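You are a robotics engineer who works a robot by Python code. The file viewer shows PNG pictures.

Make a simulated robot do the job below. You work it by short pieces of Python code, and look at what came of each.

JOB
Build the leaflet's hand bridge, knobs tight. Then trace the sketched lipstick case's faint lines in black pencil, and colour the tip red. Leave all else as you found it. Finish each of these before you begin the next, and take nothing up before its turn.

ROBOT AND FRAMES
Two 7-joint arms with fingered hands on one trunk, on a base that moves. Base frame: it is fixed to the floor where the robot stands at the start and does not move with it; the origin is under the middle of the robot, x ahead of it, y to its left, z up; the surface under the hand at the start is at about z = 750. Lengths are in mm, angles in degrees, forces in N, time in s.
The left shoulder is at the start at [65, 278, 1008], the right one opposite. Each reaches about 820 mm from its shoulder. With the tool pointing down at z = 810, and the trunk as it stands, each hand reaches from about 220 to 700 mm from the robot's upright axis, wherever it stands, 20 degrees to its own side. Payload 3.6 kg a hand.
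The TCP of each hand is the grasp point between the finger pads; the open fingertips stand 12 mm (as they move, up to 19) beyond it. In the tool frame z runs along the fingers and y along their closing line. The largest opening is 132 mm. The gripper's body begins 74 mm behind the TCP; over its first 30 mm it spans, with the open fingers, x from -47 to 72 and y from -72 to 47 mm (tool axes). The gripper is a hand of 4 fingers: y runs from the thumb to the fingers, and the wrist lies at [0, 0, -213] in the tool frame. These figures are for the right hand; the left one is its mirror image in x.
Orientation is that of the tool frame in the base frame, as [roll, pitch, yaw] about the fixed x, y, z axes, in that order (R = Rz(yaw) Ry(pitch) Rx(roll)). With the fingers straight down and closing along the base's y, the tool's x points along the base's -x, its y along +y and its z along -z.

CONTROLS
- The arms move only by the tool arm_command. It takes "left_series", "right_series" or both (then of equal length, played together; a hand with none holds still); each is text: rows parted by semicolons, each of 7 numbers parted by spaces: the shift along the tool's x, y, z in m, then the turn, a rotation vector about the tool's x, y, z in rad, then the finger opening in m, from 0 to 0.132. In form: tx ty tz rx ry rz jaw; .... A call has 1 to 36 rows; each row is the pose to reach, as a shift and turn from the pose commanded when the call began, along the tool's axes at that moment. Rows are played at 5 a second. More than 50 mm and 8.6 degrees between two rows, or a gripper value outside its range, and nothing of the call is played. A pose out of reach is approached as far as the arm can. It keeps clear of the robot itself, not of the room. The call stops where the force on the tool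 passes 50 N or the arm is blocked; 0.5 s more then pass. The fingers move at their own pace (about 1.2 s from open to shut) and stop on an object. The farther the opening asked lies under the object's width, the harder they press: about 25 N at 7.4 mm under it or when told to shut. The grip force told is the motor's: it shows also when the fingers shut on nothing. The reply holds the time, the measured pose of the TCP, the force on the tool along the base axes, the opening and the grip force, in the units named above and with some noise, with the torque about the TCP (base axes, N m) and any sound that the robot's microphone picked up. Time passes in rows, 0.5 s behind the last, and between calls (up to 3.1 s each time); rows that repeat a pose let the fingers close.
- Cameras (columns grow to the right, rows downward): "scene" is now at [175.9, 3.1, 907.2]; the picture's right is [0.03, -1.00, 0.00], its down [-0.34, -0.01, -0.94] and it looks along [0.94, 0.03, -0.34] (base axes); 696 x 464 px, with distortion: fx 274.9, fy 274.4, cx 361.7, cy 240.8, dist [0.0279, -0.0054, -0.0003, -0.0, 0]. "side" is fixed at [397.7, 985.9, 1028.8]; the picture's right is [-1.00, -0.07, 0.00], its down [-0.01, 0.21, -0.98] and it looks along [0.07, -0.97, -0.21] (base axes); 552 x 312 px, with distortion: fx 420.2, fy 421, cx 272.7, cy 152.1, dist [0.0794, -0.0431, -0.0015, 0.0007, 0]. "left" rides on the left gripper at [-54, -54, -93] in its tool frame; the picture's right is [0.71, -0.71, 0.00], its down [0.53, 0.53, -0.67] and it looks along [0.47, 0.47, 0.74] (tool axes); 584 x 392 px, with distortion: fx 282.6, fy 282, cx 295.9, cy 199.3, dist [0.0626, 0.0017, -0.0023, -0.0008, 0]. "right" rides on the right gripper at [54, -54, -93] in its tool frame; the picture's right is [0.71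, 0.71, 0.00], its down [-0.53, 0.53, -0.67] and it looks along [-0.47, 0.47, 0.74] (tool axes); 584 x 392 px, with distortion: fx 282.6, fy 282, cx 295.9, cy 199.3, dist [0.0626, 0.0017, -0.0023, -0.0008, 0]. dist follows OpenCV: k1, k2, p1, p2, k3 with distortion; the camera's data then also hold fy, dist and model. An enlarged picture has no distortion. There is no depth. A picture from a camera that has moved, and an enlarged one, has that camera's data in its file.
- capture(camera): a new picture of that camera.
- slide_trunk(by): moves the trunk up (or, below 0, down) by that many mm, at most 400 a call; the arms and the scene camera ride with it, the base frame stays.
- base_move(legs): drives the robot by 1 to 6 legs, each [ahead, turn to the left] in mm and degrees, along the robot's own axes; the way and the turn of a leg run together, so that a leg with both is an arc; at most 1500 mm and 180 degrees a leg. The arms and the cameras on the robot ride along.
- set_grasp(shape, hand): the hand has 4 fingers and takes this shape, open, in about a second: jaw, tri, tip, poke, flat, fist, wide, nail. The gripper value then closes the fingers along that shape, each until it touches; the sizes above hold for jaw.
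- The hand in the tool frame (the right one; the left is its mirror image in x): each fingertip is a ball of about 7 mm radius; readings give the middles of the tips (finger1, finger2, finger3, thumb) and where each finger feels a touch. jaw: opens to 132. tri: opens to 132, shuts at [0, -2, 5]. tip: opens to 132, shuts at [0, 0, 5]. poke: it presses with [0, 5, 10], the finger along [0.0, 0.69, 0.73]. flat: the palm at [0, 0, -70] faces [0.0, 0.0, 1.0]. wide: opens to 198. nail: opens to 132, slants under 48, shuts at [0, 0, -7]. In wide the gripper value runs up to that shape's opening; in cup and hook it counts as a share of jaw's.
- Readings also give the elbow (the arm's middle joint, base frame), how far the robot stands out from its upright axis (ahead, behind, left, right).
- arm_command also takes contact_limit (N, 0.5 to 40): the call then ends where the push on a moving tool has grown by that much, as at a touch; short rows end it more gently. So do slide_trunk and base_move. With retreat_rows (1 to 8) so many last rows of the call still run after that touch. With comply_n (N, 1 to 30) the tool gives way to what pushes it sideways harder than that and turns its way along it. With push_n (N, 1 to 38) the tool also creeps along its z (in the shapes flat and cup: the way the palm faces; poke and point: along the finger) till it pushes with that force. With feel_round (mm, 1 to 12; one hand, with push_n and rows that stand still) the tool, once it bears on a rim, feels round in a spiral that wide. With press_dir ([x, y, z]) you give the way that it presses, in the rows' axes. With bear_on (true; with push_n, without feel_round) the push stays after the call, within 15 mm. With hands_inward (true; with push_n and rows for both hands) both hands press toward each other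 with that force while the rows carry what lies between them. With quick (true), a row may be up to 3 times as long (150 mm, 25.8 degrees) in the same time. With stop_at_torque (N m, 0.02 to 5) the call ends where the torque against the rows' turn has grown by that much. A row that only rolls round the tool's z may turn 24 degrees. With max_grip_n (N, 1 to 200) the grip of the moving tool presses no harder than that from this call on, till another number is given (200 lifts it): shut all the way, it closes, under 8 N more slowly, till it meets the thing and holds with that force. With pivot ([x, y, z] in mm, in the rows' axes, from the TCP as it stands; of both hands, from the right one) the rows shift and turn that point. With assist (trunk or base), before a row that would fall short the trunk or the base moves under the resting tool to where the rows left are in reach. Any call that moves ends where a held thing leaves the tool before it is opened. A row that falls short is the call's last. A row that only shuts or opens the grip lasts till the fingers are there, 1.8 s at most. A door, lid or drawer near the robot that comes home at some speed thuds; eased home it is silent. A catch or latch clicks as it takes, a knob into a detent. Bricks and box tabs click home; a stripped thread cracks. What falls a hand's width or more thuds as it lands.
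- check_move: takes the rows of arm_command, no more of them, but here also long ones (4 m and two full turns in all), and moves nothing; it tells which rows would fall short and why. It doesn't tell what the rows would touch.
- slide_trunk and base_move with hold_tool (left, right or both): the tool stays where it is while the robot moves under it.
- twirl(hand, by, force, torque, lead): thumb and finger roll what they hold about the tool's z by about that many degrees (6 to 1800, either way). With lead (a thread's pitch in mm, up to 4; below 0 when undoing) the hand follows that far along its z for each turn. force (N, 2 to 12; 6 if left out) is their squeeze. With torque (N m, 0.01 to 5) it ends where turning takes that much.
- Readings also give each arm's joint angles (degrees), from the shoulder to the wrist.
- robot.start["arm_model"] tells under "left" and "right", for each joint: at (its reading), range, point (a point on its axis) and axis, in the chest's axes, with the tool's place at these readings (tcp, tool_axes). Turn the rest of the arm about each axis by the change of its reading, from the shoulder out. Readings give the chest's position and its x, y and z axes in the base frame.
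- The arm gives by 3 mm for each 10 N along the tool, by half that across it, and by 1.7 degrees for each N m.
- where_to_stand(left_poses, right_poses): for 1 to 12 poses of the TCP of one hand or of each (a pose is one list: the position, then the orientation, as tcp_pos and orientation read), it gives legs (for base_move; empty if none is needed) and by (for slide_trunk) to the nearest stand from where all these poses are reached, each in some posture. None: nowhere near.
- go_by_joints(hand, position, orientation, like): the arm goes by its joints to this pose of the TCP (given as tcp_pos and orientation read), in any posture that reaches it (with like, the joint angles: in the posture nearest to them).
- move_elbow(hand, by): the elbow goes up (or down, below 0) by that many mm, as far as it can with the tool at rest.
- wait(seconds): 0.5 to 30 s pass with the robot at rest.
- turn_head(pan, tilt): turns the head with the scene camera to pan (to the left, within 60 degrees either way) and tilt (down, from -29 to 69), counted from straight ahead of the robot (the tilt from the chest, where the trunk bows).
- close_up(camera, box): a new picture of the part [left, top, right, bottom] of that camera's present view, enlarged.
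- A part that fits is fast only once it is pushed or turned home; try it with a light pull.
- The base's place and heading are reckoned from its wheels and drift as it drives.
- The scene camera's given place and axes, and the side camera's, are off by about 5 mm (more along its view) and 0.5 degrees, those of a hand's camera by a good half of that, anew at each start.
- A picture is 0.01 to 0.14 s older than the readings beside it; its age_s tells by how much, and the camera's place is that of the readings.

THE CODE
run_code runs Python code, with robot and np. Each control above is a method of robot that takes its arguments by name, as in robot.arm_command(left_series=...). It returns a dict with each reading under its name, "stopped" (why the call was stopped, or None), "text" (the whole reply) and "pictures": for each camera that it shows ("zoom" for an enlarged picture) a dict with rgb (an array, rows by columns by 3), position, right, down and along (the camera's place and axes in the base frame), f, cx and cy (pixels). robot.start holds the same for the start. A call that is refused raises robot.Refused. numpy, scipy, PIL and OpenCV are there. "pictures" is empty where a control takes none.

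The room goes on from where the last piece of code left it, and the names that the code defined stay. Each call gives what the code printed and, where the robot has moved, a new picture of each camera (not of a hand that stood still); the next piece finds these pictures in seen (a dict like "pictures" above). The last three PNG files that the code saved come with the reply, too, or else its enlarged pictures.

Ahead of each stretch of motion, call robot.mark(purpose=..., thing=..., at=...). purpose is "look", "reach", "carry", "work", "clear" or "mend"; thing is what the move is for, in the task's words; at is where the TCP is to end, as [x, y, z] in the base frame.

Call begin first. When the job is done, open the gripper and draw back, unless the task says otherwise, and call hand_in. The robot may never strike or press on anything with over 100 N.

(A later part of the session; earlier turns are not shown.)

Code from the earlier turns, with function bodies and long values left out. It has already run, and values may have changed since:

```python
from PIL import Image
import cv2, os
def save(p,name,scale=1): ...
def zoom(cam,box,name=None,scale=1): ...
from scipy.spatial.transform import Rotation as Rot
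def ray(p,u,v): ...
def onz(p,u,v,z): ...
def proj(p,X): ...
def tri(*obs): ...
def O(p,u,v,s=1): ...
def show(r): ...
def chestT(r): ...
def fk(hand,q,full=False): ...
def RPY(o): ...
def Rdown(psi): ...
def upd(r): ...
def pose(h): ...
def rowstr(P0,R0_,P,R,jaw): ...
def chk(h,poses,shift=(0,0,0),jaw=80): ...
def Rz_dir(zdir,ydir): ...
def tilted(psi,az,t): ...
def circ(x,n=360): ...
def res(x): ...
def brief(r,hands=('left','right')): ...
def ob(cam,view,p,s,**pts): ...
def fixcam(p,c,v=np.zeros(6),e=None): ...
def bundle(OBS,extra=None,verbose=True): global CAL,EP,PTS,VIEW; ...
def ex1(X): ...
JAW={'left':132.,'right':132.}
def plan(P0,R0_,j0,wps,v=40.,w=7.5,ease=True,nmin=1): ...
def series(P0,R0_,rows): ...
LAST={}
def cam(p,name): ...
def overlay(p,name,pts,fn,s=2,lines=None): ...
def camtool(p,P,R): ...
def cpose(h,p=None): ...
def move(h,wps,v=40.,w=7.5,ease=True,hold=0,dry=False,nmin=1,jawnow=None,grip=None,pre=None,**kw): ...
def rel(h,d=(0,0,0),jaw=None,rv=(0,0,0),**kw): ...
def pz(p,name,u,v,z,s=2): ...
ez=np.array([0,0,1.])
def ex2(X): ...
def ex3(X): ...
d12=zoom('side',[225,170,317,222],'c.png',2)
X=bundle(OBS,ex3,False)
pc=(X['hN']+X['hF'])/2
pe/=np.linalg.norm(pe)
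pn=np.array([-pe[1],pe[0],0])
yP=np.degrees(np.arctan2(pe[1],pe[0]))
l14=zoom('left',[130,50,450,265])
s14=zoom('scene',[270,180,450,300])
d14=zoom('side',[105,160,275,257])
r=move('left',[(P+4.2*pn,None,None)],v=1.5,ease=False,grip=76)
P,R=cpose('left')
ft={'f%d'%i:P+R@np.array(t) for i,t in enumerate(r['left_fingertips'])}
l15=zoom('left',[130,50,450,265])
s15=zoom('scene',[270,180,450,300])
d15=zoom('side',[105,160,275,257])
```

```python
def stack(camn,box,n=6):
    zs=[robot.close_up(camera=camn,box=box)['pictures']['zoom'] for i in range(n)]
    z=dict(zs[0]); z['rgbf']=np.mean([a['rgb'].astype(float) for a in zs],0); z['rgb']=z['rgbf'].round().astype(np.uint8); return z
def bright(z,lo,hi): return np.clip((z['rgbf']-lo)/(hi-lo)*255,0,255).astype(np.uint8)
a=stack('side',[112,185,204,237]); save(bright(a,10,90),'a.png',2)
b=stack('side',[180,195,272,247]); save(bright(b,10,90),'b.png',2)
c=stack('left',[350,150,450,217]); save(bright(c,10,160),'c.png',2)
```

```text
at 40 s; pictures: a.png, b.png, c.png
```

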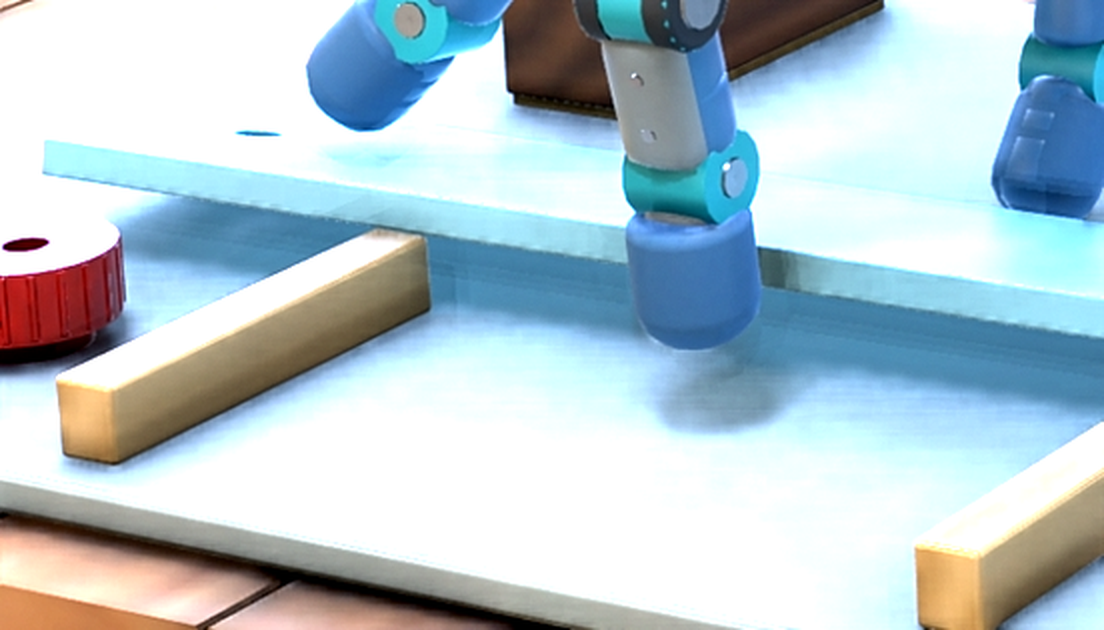

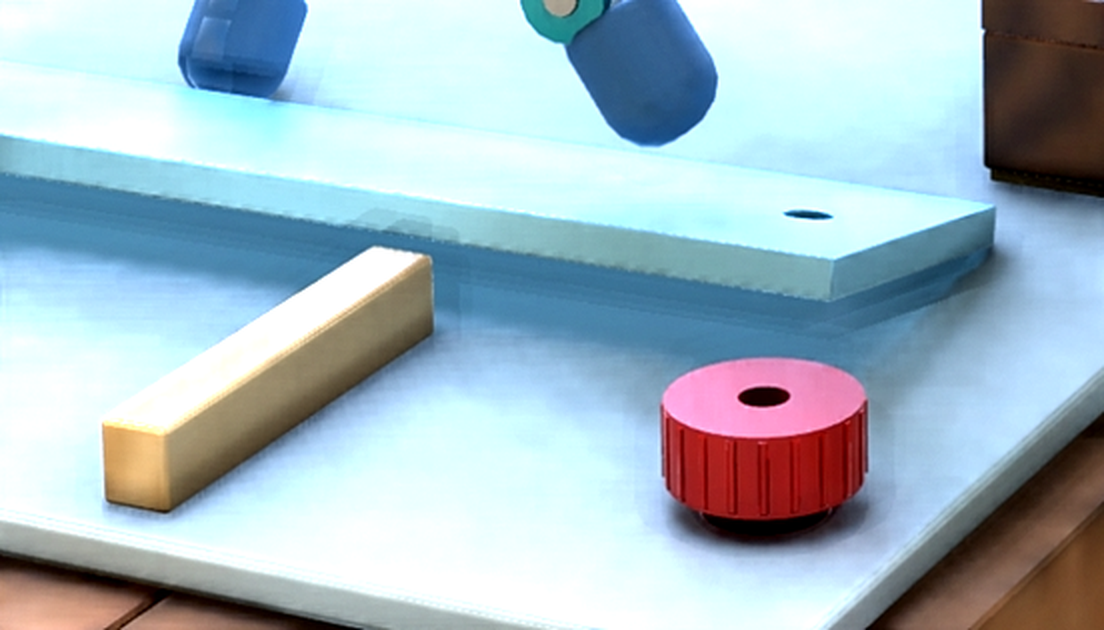

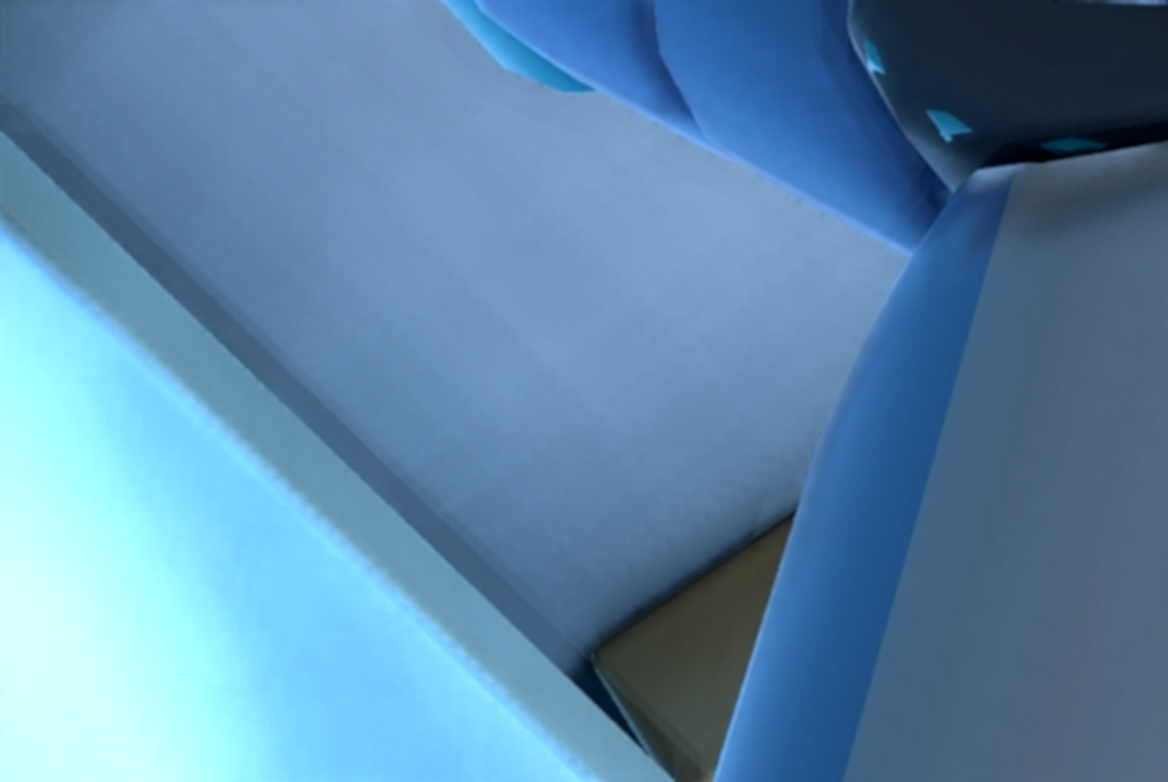

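```python
RK=Rot.from_rotvec(np.radians(-6.5)*pn).as_matrix()@Rdown(yP); print(RK.round(2).tolist())
PK=pc+2.4*pn-0.6*pe; PK[2]=773.5
P,R=cpose('left')
robot.mark(purpose='mend',thing='plank of the hand bridge',at=PK.round().tolist())
rows=plan(P,R,76,[(PK-1.6*pn+[0,0,8.5],RK,76)],v=3,w=3,ease=False)+plan(PK-1.6*pn+[0,0,8.5],RK,76,[(PK,RK,76)],v=2,ease=False)
def play(h,rows,P0=None,R0_=None,**kw):
    if P0 is None: P0,R0_=cpose(h)
    r=upd(robot.arm_command(**{h+'_series':series(P0,R0_,rows)},**kw)); JAW[h]=rows[-1][2]; LAST['r']=r; brief(r,(h,))
    P,R=cpose(h); print('  cam pose',P,Rot.from_matrix(R).as_euler('xyz',degrees=True).round(2).tolist(),'| tips',r[h+'_fingertips'],{k:v_ for k,v_ in r.items() if 'touch' in k or 'sound' in k or 'feel' in k}); return r
r=play('left',rows)
def look_plank(r):
    P,R=cpose('left'); ft={'f%d'%i:P+R@np.array(t) for i,t in enumerate(r['left_fingertips'])}
    l=zoom('left',[130,50,450,265]); overlay(l,'left',ft,'a.png')
    s=zoom('scene',[270,180,450,300]); overlay(s,'scene',{**ft,**{k:X[k] for k in X if k[0] in 'hp'}},'b.png')
    d=zoom('side',[105,160,275,257]); overlay(d,'side',{**ft,**{k:X[k] for k in X if k[0] in 'hp'}},'c.png')
    for k in ft: print(k,((ft[k]-pc)@pe).round(1),((ft[k]-pc)@pn).round(1),ft[k][2].round(1))
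    return l,s,d
l16,s16,d16=look_plank(r)
```

```text
[[0.95, -0.3, 0.11], [-0.3, -0.95, -0.03], [0.11, 0.0, -0.99]]
t=41.7 stopped=None
left pos [598.0, 284.3, 774.2] ori [-179.8, -6.4, -17.6] F [0.5, -0.6, 1.0] M [0.0, 0.08, 0.01] w 76.1 gf 0.2
  cam pose [598.  283.8 773.4] [-179.72, -6.44, -17.6] | tips [[-96.4, 0.0, -8.7], [0.2, 45.3, 6.0], [92.1, 0.2, -5.8], [-0.2, -43.9, 4.6]] {'left_touch': [[-95.6, 0.2, -4.0], None, None, None]}
f0 -97.5 2.2 771.2
f1 0.1 -43.0 767.2
f2 90.1 2.0 789.5
f3 -0.5 46.2 769.0
at 42 s; pictures: scene, left, side, a.png, b.png, c.png
```

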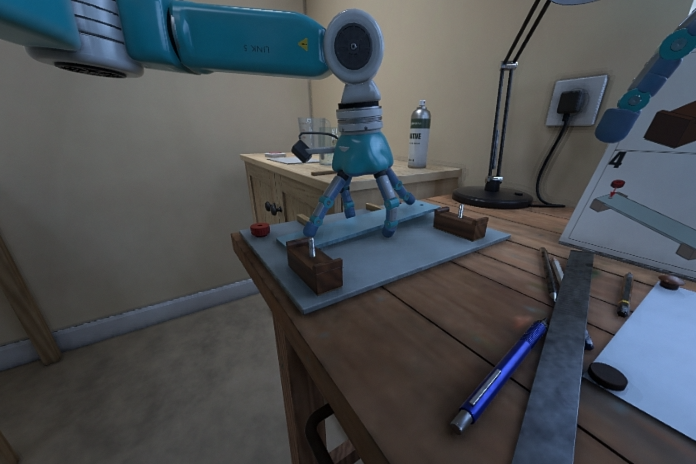

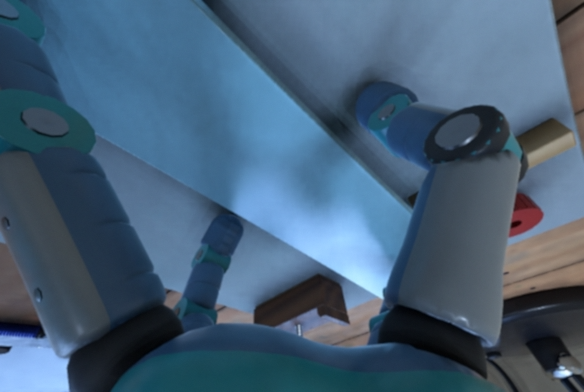

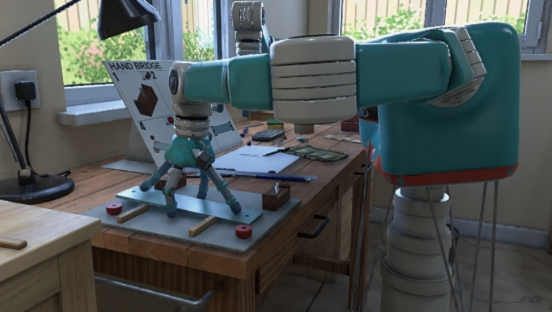

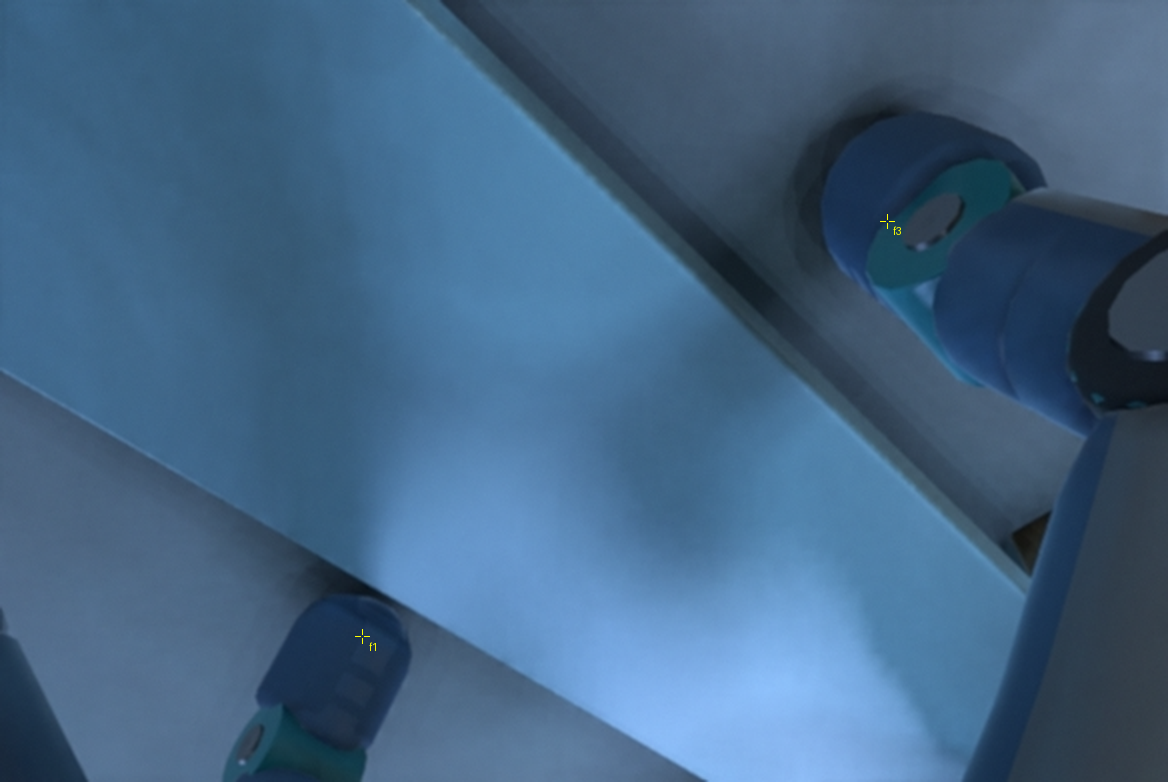

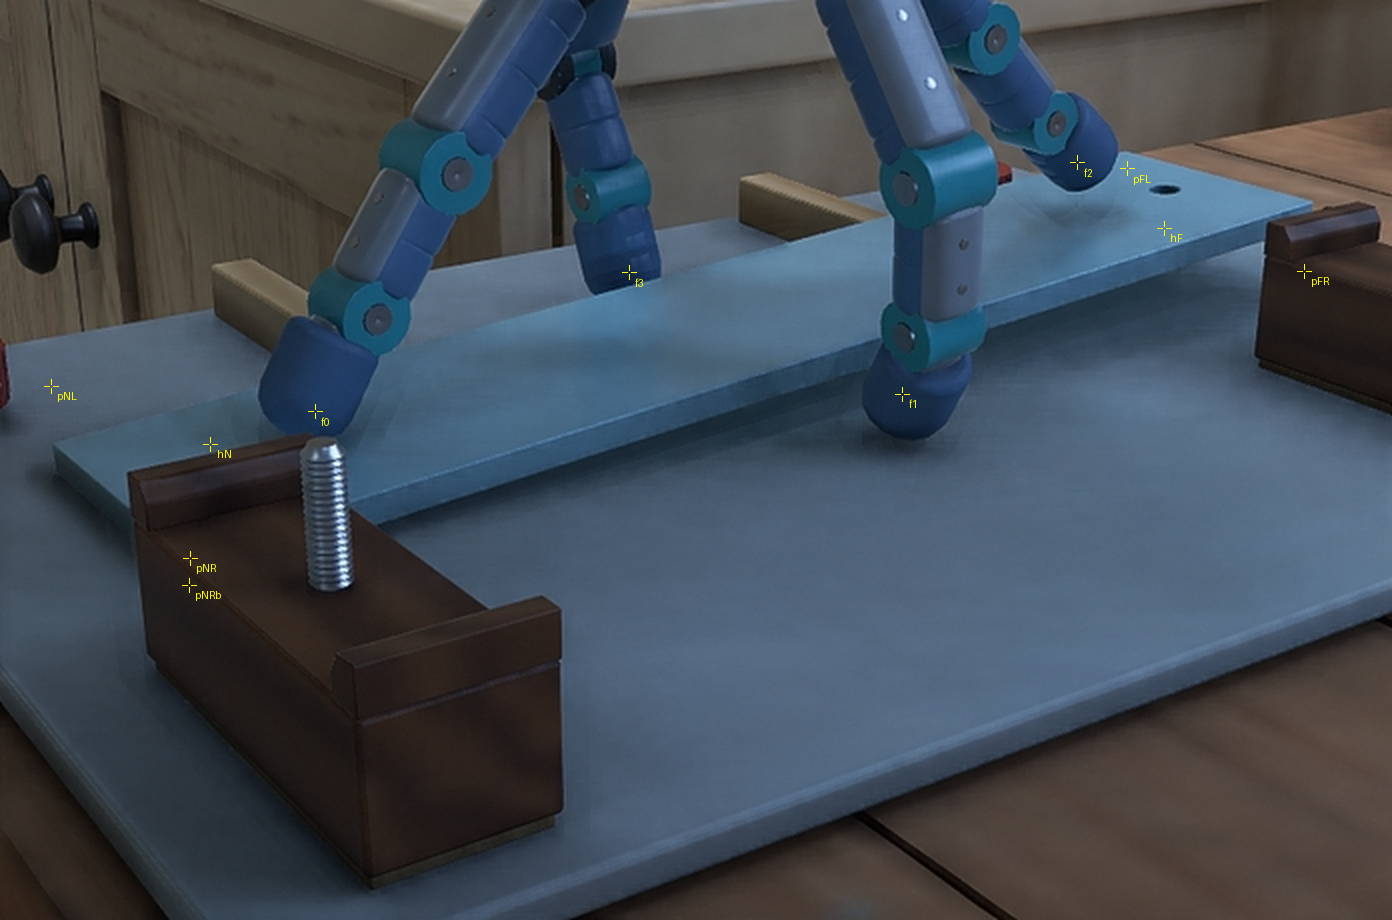

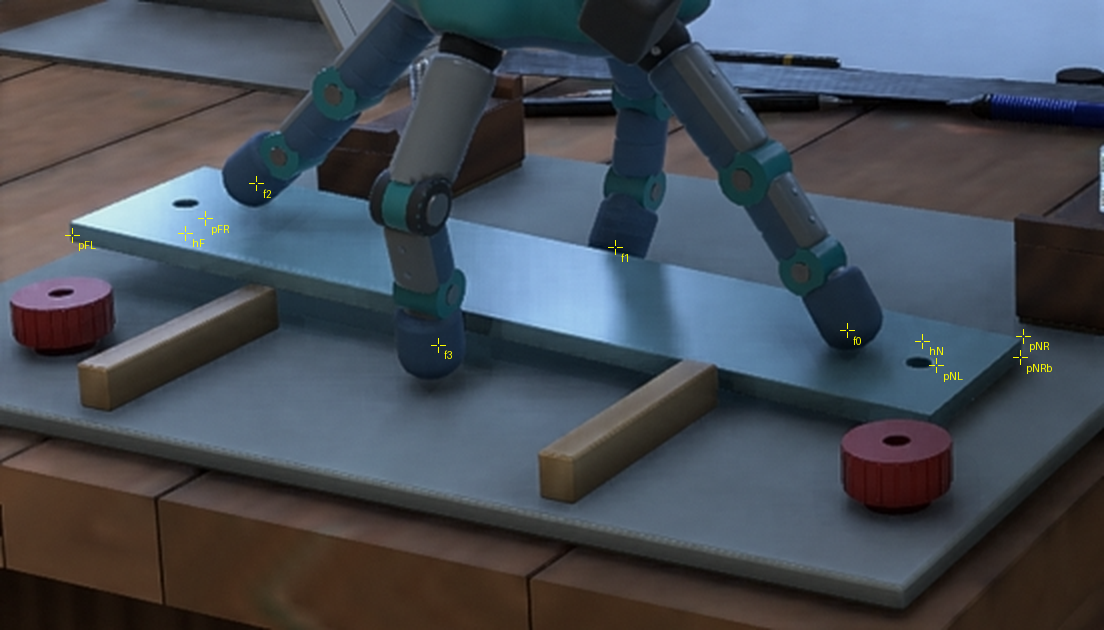

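```python
r=move('left',[],grip=0,max_grip_n=14)
l17,s17,d17=look_plank(r)
```

```text
t=43.4 stopped=None
left pos [597.6, 284.3, 774.1] ori [-179.7, -6.0, -17.6] F [-0.4, 0.3, 1.3] M [0.11, 0.28, 0.01] w 53.4 gf 14.0
  cam pose [597.4 283.9 772.1] [-179.74, -6.02, -17.61] | tips [[-94.8, 1.0, -8.1], [0.0, 33.8, 4.6], [87.2, -0.5, -2.1], [-1.1, -32.2, 5.3]] {'left_touch': [[-94.6, 0.4, -2.7], [0.4, 29.5, 5.2], None, [-0.3, -28.2, 4.9]]}
f0 -96.5 1.1 770.2
f1 -0.9 -31.7 767.4
f2 85.1 2.6 783.4
f3 -1.9 34.3 766.9
at 43 s; pictures: scene, left, side, a.png, b.png, c.png
```

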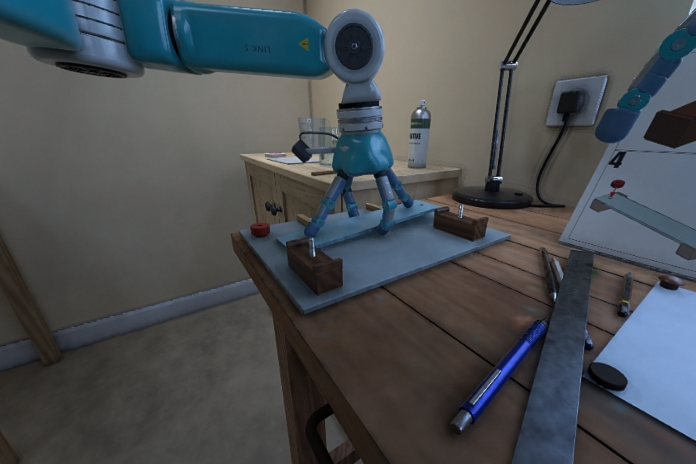

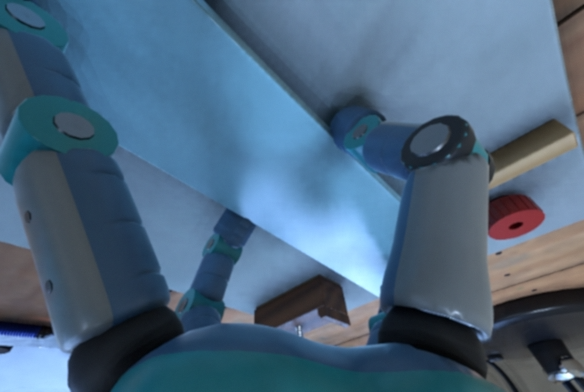

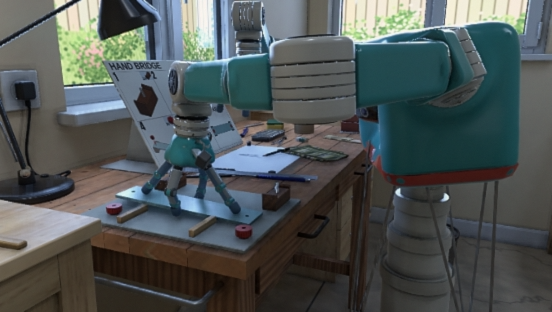

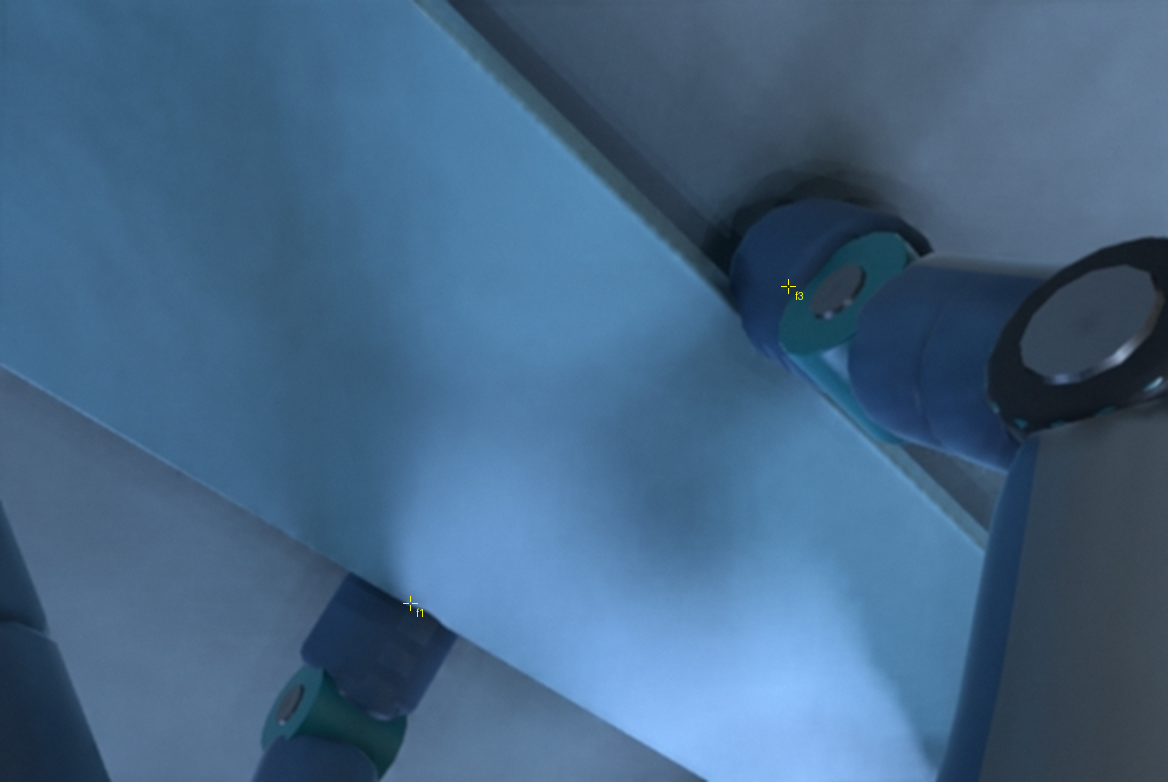

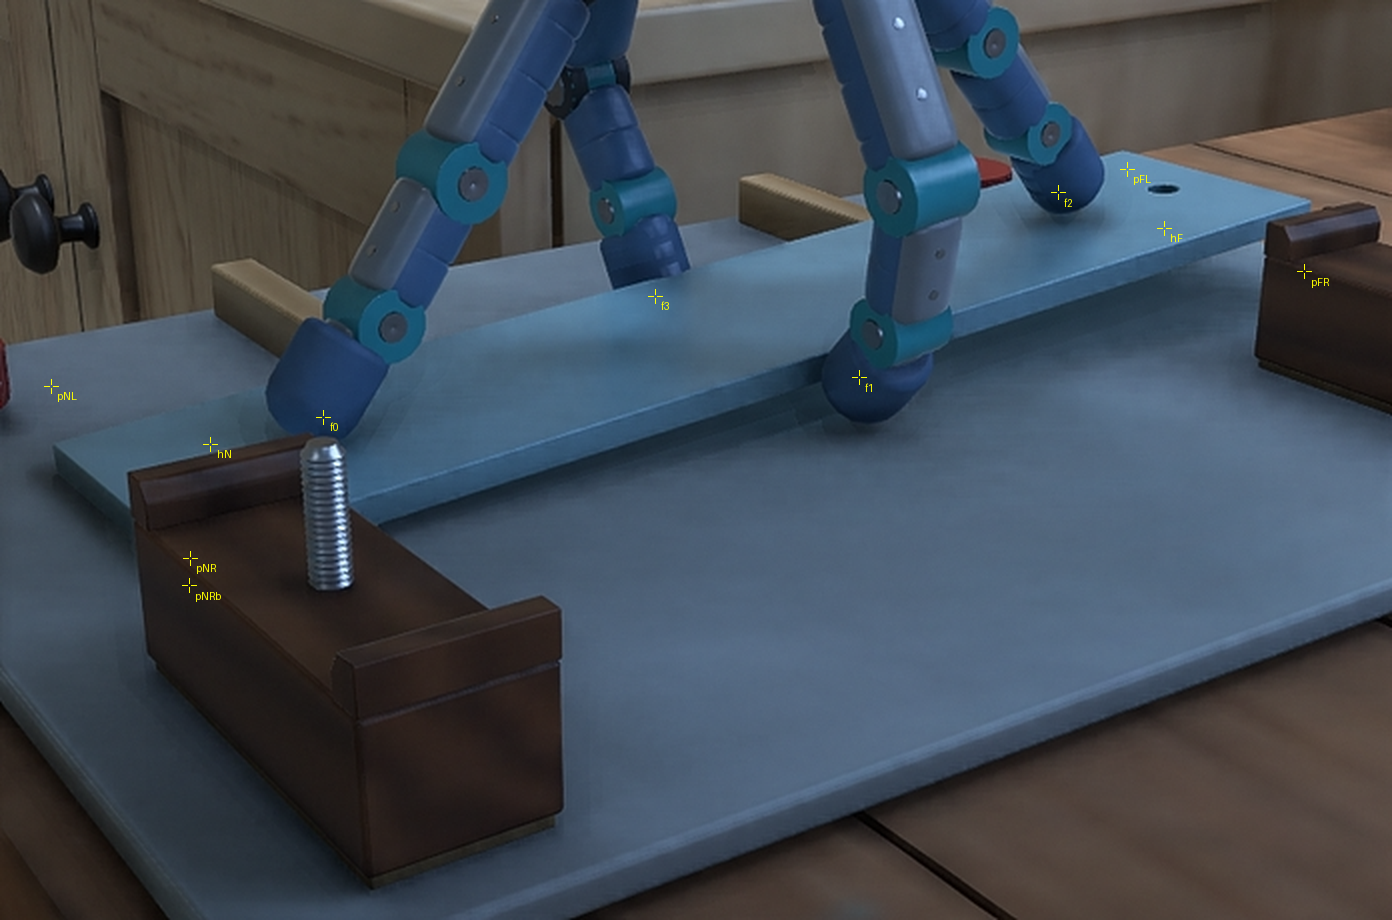

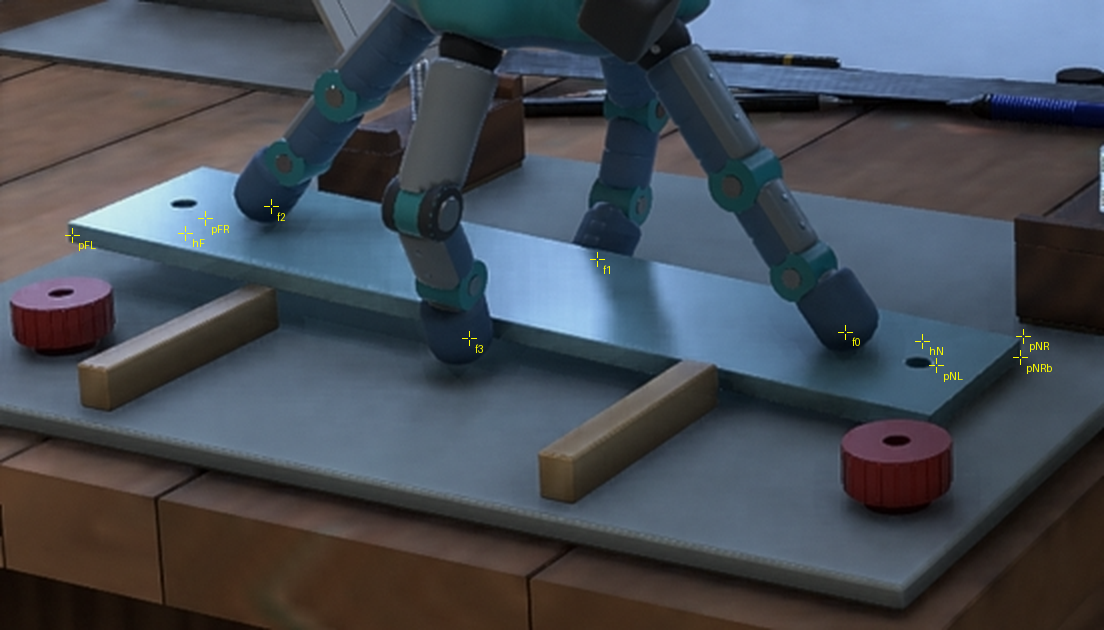

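```python
P,R=cpose('left')
robot.mark(purpose='carry',thing='plank of the hand bridge',at=[553,203,800])
r=move('left',[(P+[0,0,8],None,None),(P+[0,0,20],Rdown(yP),None)],v=4,w=2)
l18,s18,d18=look_plank(r)
```

```text
t=45.2 stopped=None
left pos [599.8, 285.7, 792.9] ori [179.8, -0.7, -17.6] F [0.6, -0.5, -0.8] M [0.03, -0.01, -0.02] w 53.0 gf 14.2
  cam pose [598.7 285.1 793.3] [179.78, -0.81, -17.58] | tips [[-91.4, -0.4, -5.5], [0.0, 33.8, 4.6], [85.4, 0.0, -0.8], [-1.1, -32.2, 5.3]] {'left_touch': [[-90.9, -0.5, -0.1], [-0.1, 30.3, 4.6], [84.5, 0.2, 4.4], [-0.3, -27.4, 4.6]]}
f0 -92.0 4.1 797.5
f1 -0.4 -30.1 788.8
f2 84.9 3.7 795.3
f3 -1.5 35.9 787.8
at 45 s; pictures: scene, left, side, a.png, b.png, c.png
```

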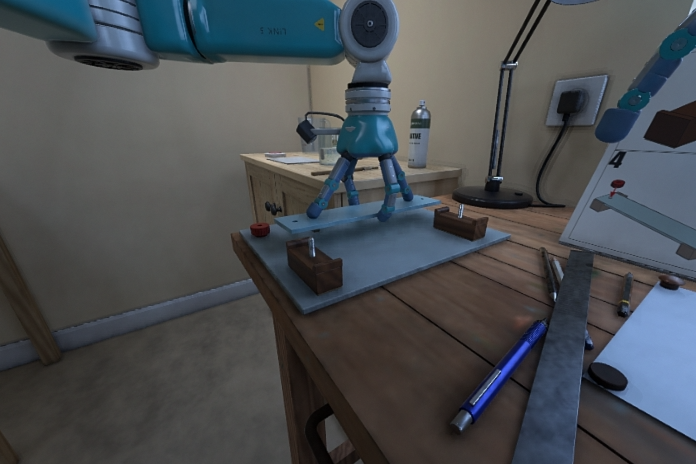

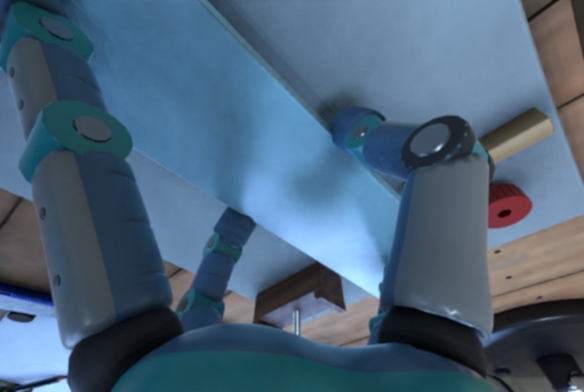

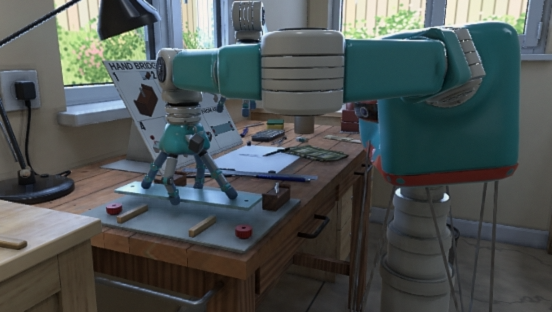

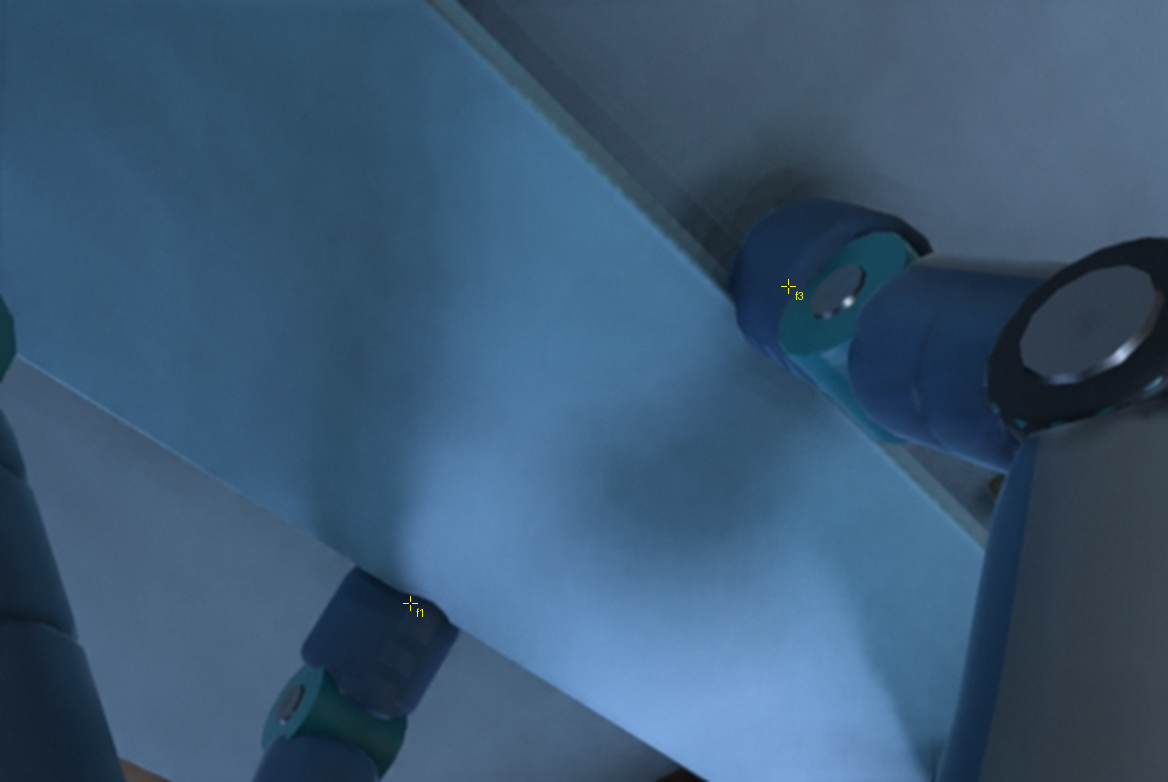

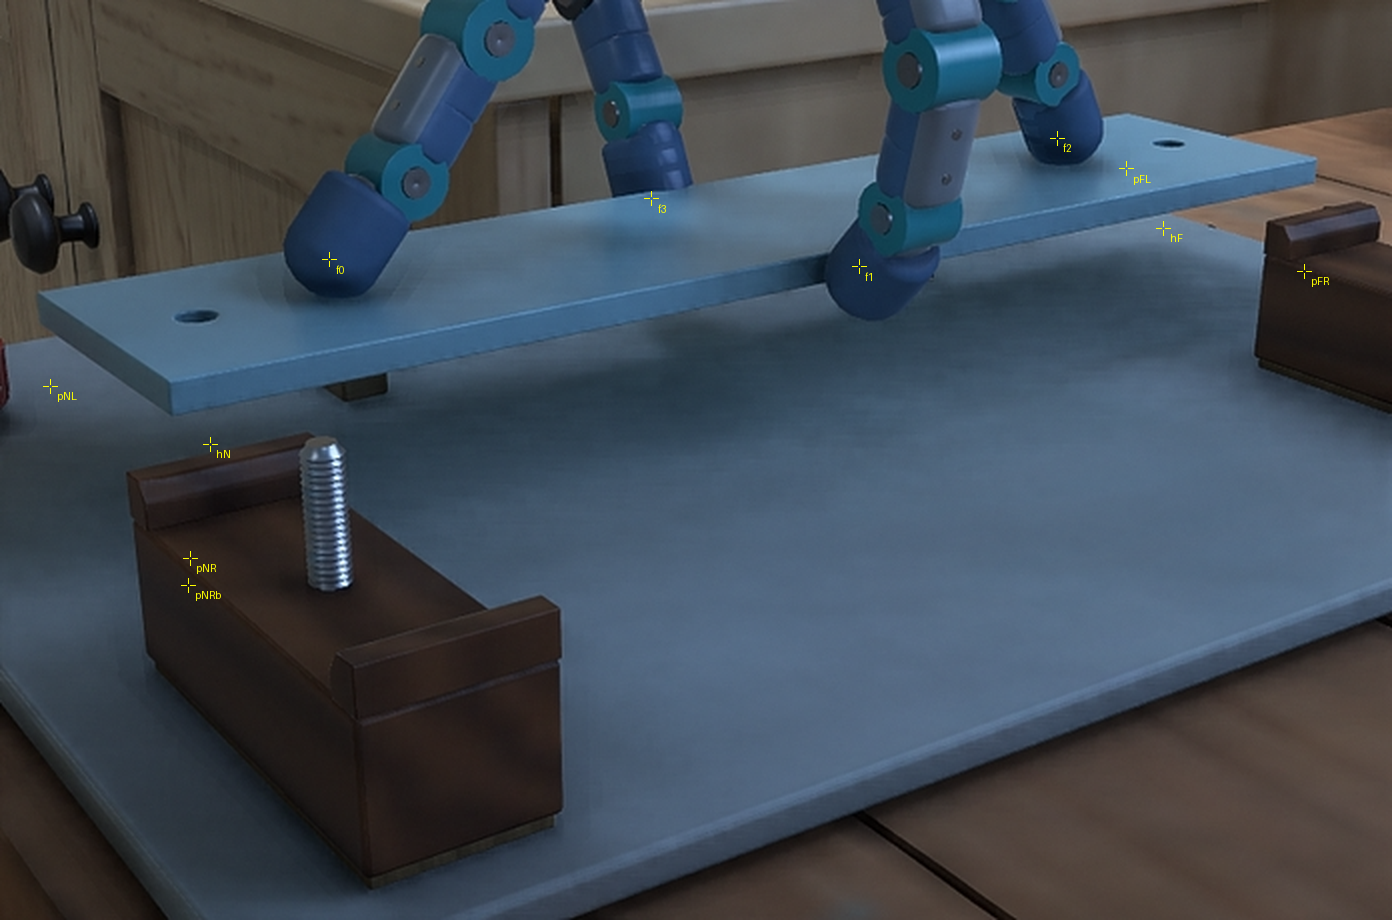

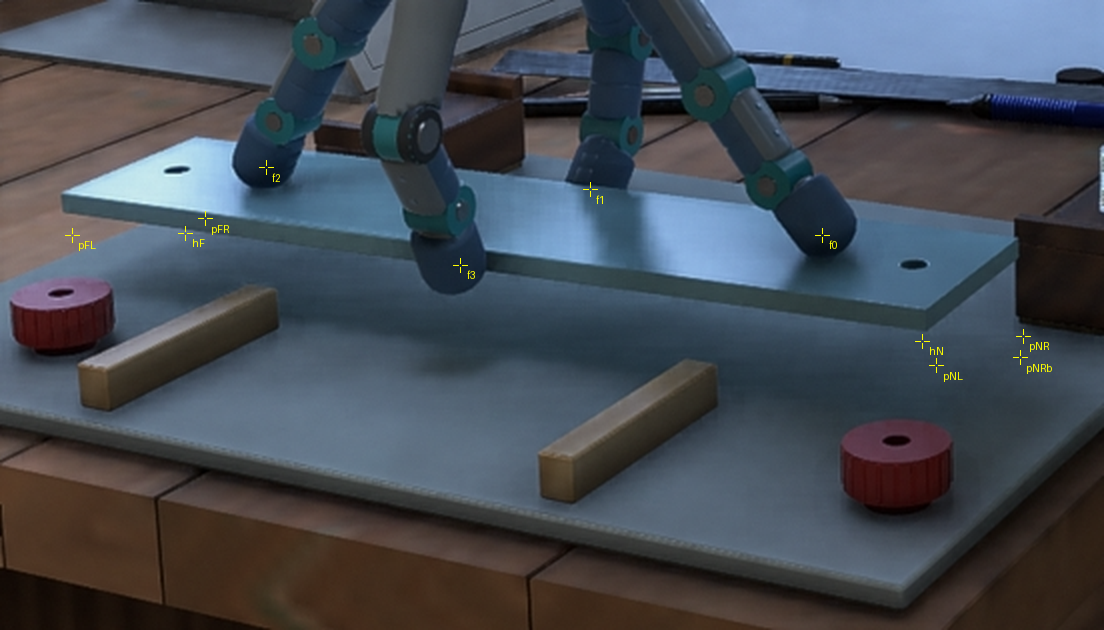

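```python
def T2(s,a,d,b,sc=2): return tri(O(cam(s,'scene'),*a,sc),O(cam(d,'side'),*b,sc))
hn,e1=T2(s18,(196,316),d18,(913,264)); hf,e2=T2(s18,(1169,143),d18,(177,170))
nl,e3=T2(s18,(38,291),d18,(924,310)); nr,e4=T2(s18,(171,383),d18,(1018,239)); fl,e5=T2(s18,(1128,113),d18,(62,193)); fr,e6=T2(s18,(1316,157),d18,(196,137))
sB=tri(O(cam(s18,'scene'),322,441,2),O(cam(d12,'side'),618,148,2))
print(hn,hf,nl,nr,fl,fr,e1,e2,e3,e4,e5,e6,np.linalg.norm(hf-hn),sB,X['B4top'])
def frame(hn,hf,wl):
    x=(hf-hn)/np.linalg.norm(hf-hn); y=wl-x*(wl@x); y/=np.linalg.norm(y); return (hn+hf)/2,np.stack([x,y,np.cross(x,y)],1)
c0,F0=frame(hn,hf,(nl+fl)-(nr+fr)); print(Rot.from_matrix(F0).as_euler('xyz',degrees=True))
SA=X['A2top'].copy();SB=X['B4top'].copy();SA[2]=SB[2]=802.5
c1,F1=frame(SB,SA,np.cross(ez,SA-SB)); 
P,R=cpose('left'); dR=F1@F0.T; Rt=dR@R; Pt=c1+[0,0,9.0]+dR@(P-c0); print(Pt,Rot.from_matrix(Rt).as_euler('xyz',degrees=True))
robot.mark(purpose='carry',thing='plank of the hand bridge',at=(Pt-[0,0,22]).round().tolist())
wp=[([P[0],P[1],Pt[2]+10],None,None),(Pt+[0,0,10],Rt,None),(Pt,None,None)]
r=move('left',wp,v=14,w=3)
tg={'B':SB+[0,0,9],'A':SA+[0,0,9]}
s19n=zoom('scene',[262,205,378,282]); overlay(s19n,'scene',tg,'a.png',1.5)
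s19f=zoom('scene',[405,180,521,257]); overlay(s19f,'scene',tg,'b.png',1.5)
d19n=zoom('side',[225,165,317,217]); d19f=zoom('side',[130,155,222,207]); overlay(d19n,'side',tg,'c1.png',2); overlay(d19f,'side',tg,'c2.png',2)
def vcat(fs,out):
    ims=[Image.open(f).convert('RGB') for f in fs]; W=max(i.width for i in ims); o=Image.new('RGB',(W,sum(i.height for i in ims))); y=0
    for i in ims: o.paste(i,(0,y)); y+=i.height
    o.save(out)
    for f in fs: os.remove(f)
vcat(['c1.png','c2.png'],'c.png')
```

```text
[487.1 319.9 792.4] [711.6 246.7 790.1] [480.2 352.7 792.2] [462.1 297.3 792.3] [736.2 268.7 789.7] [718.6 214.5 790.2] [0.2, 0.2] [0.1, 0.1] [0.0, 0.0] [0.1, 0.1] [0.2, 0.2] [0.1, 0.1] 236.20858877873823 (array([440.8, 242.1, 802.5]), [0.0, 0.0]) [440.8 242.  802.4]
[ -0.3   0.6 -18.1]
[552.2 205.2 813.5] [-179.9   -1.4  -18.5]
t=47.9 stopped=None
left pos [553.3, 204.4, 812.4] ori [-179.7, -1.1, -18.5] F [-0.4, -0.1, -1.2] M [0.01, -0.02, 0.02] w 53.0 gf 13.6
  cam pose [553.1 203.3 811.7] [-179.68, -0.99, -18.5] | tips [[-91.0, 0.8, -4.0], [0.0, 33.8, 4.6], [85.4, 0.0, -0.8], [-1.1, -32.2, 5.3]] {'left_touch': [[-90.8, -0.1, -0.4], [-0.1, 30.0, 4.8], [84.5, 0.4, 4.3], [0.3, -28.4, 5.1]]}
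at 48 s; pictures: scene, left, side, a.png, b.png, c.png
```

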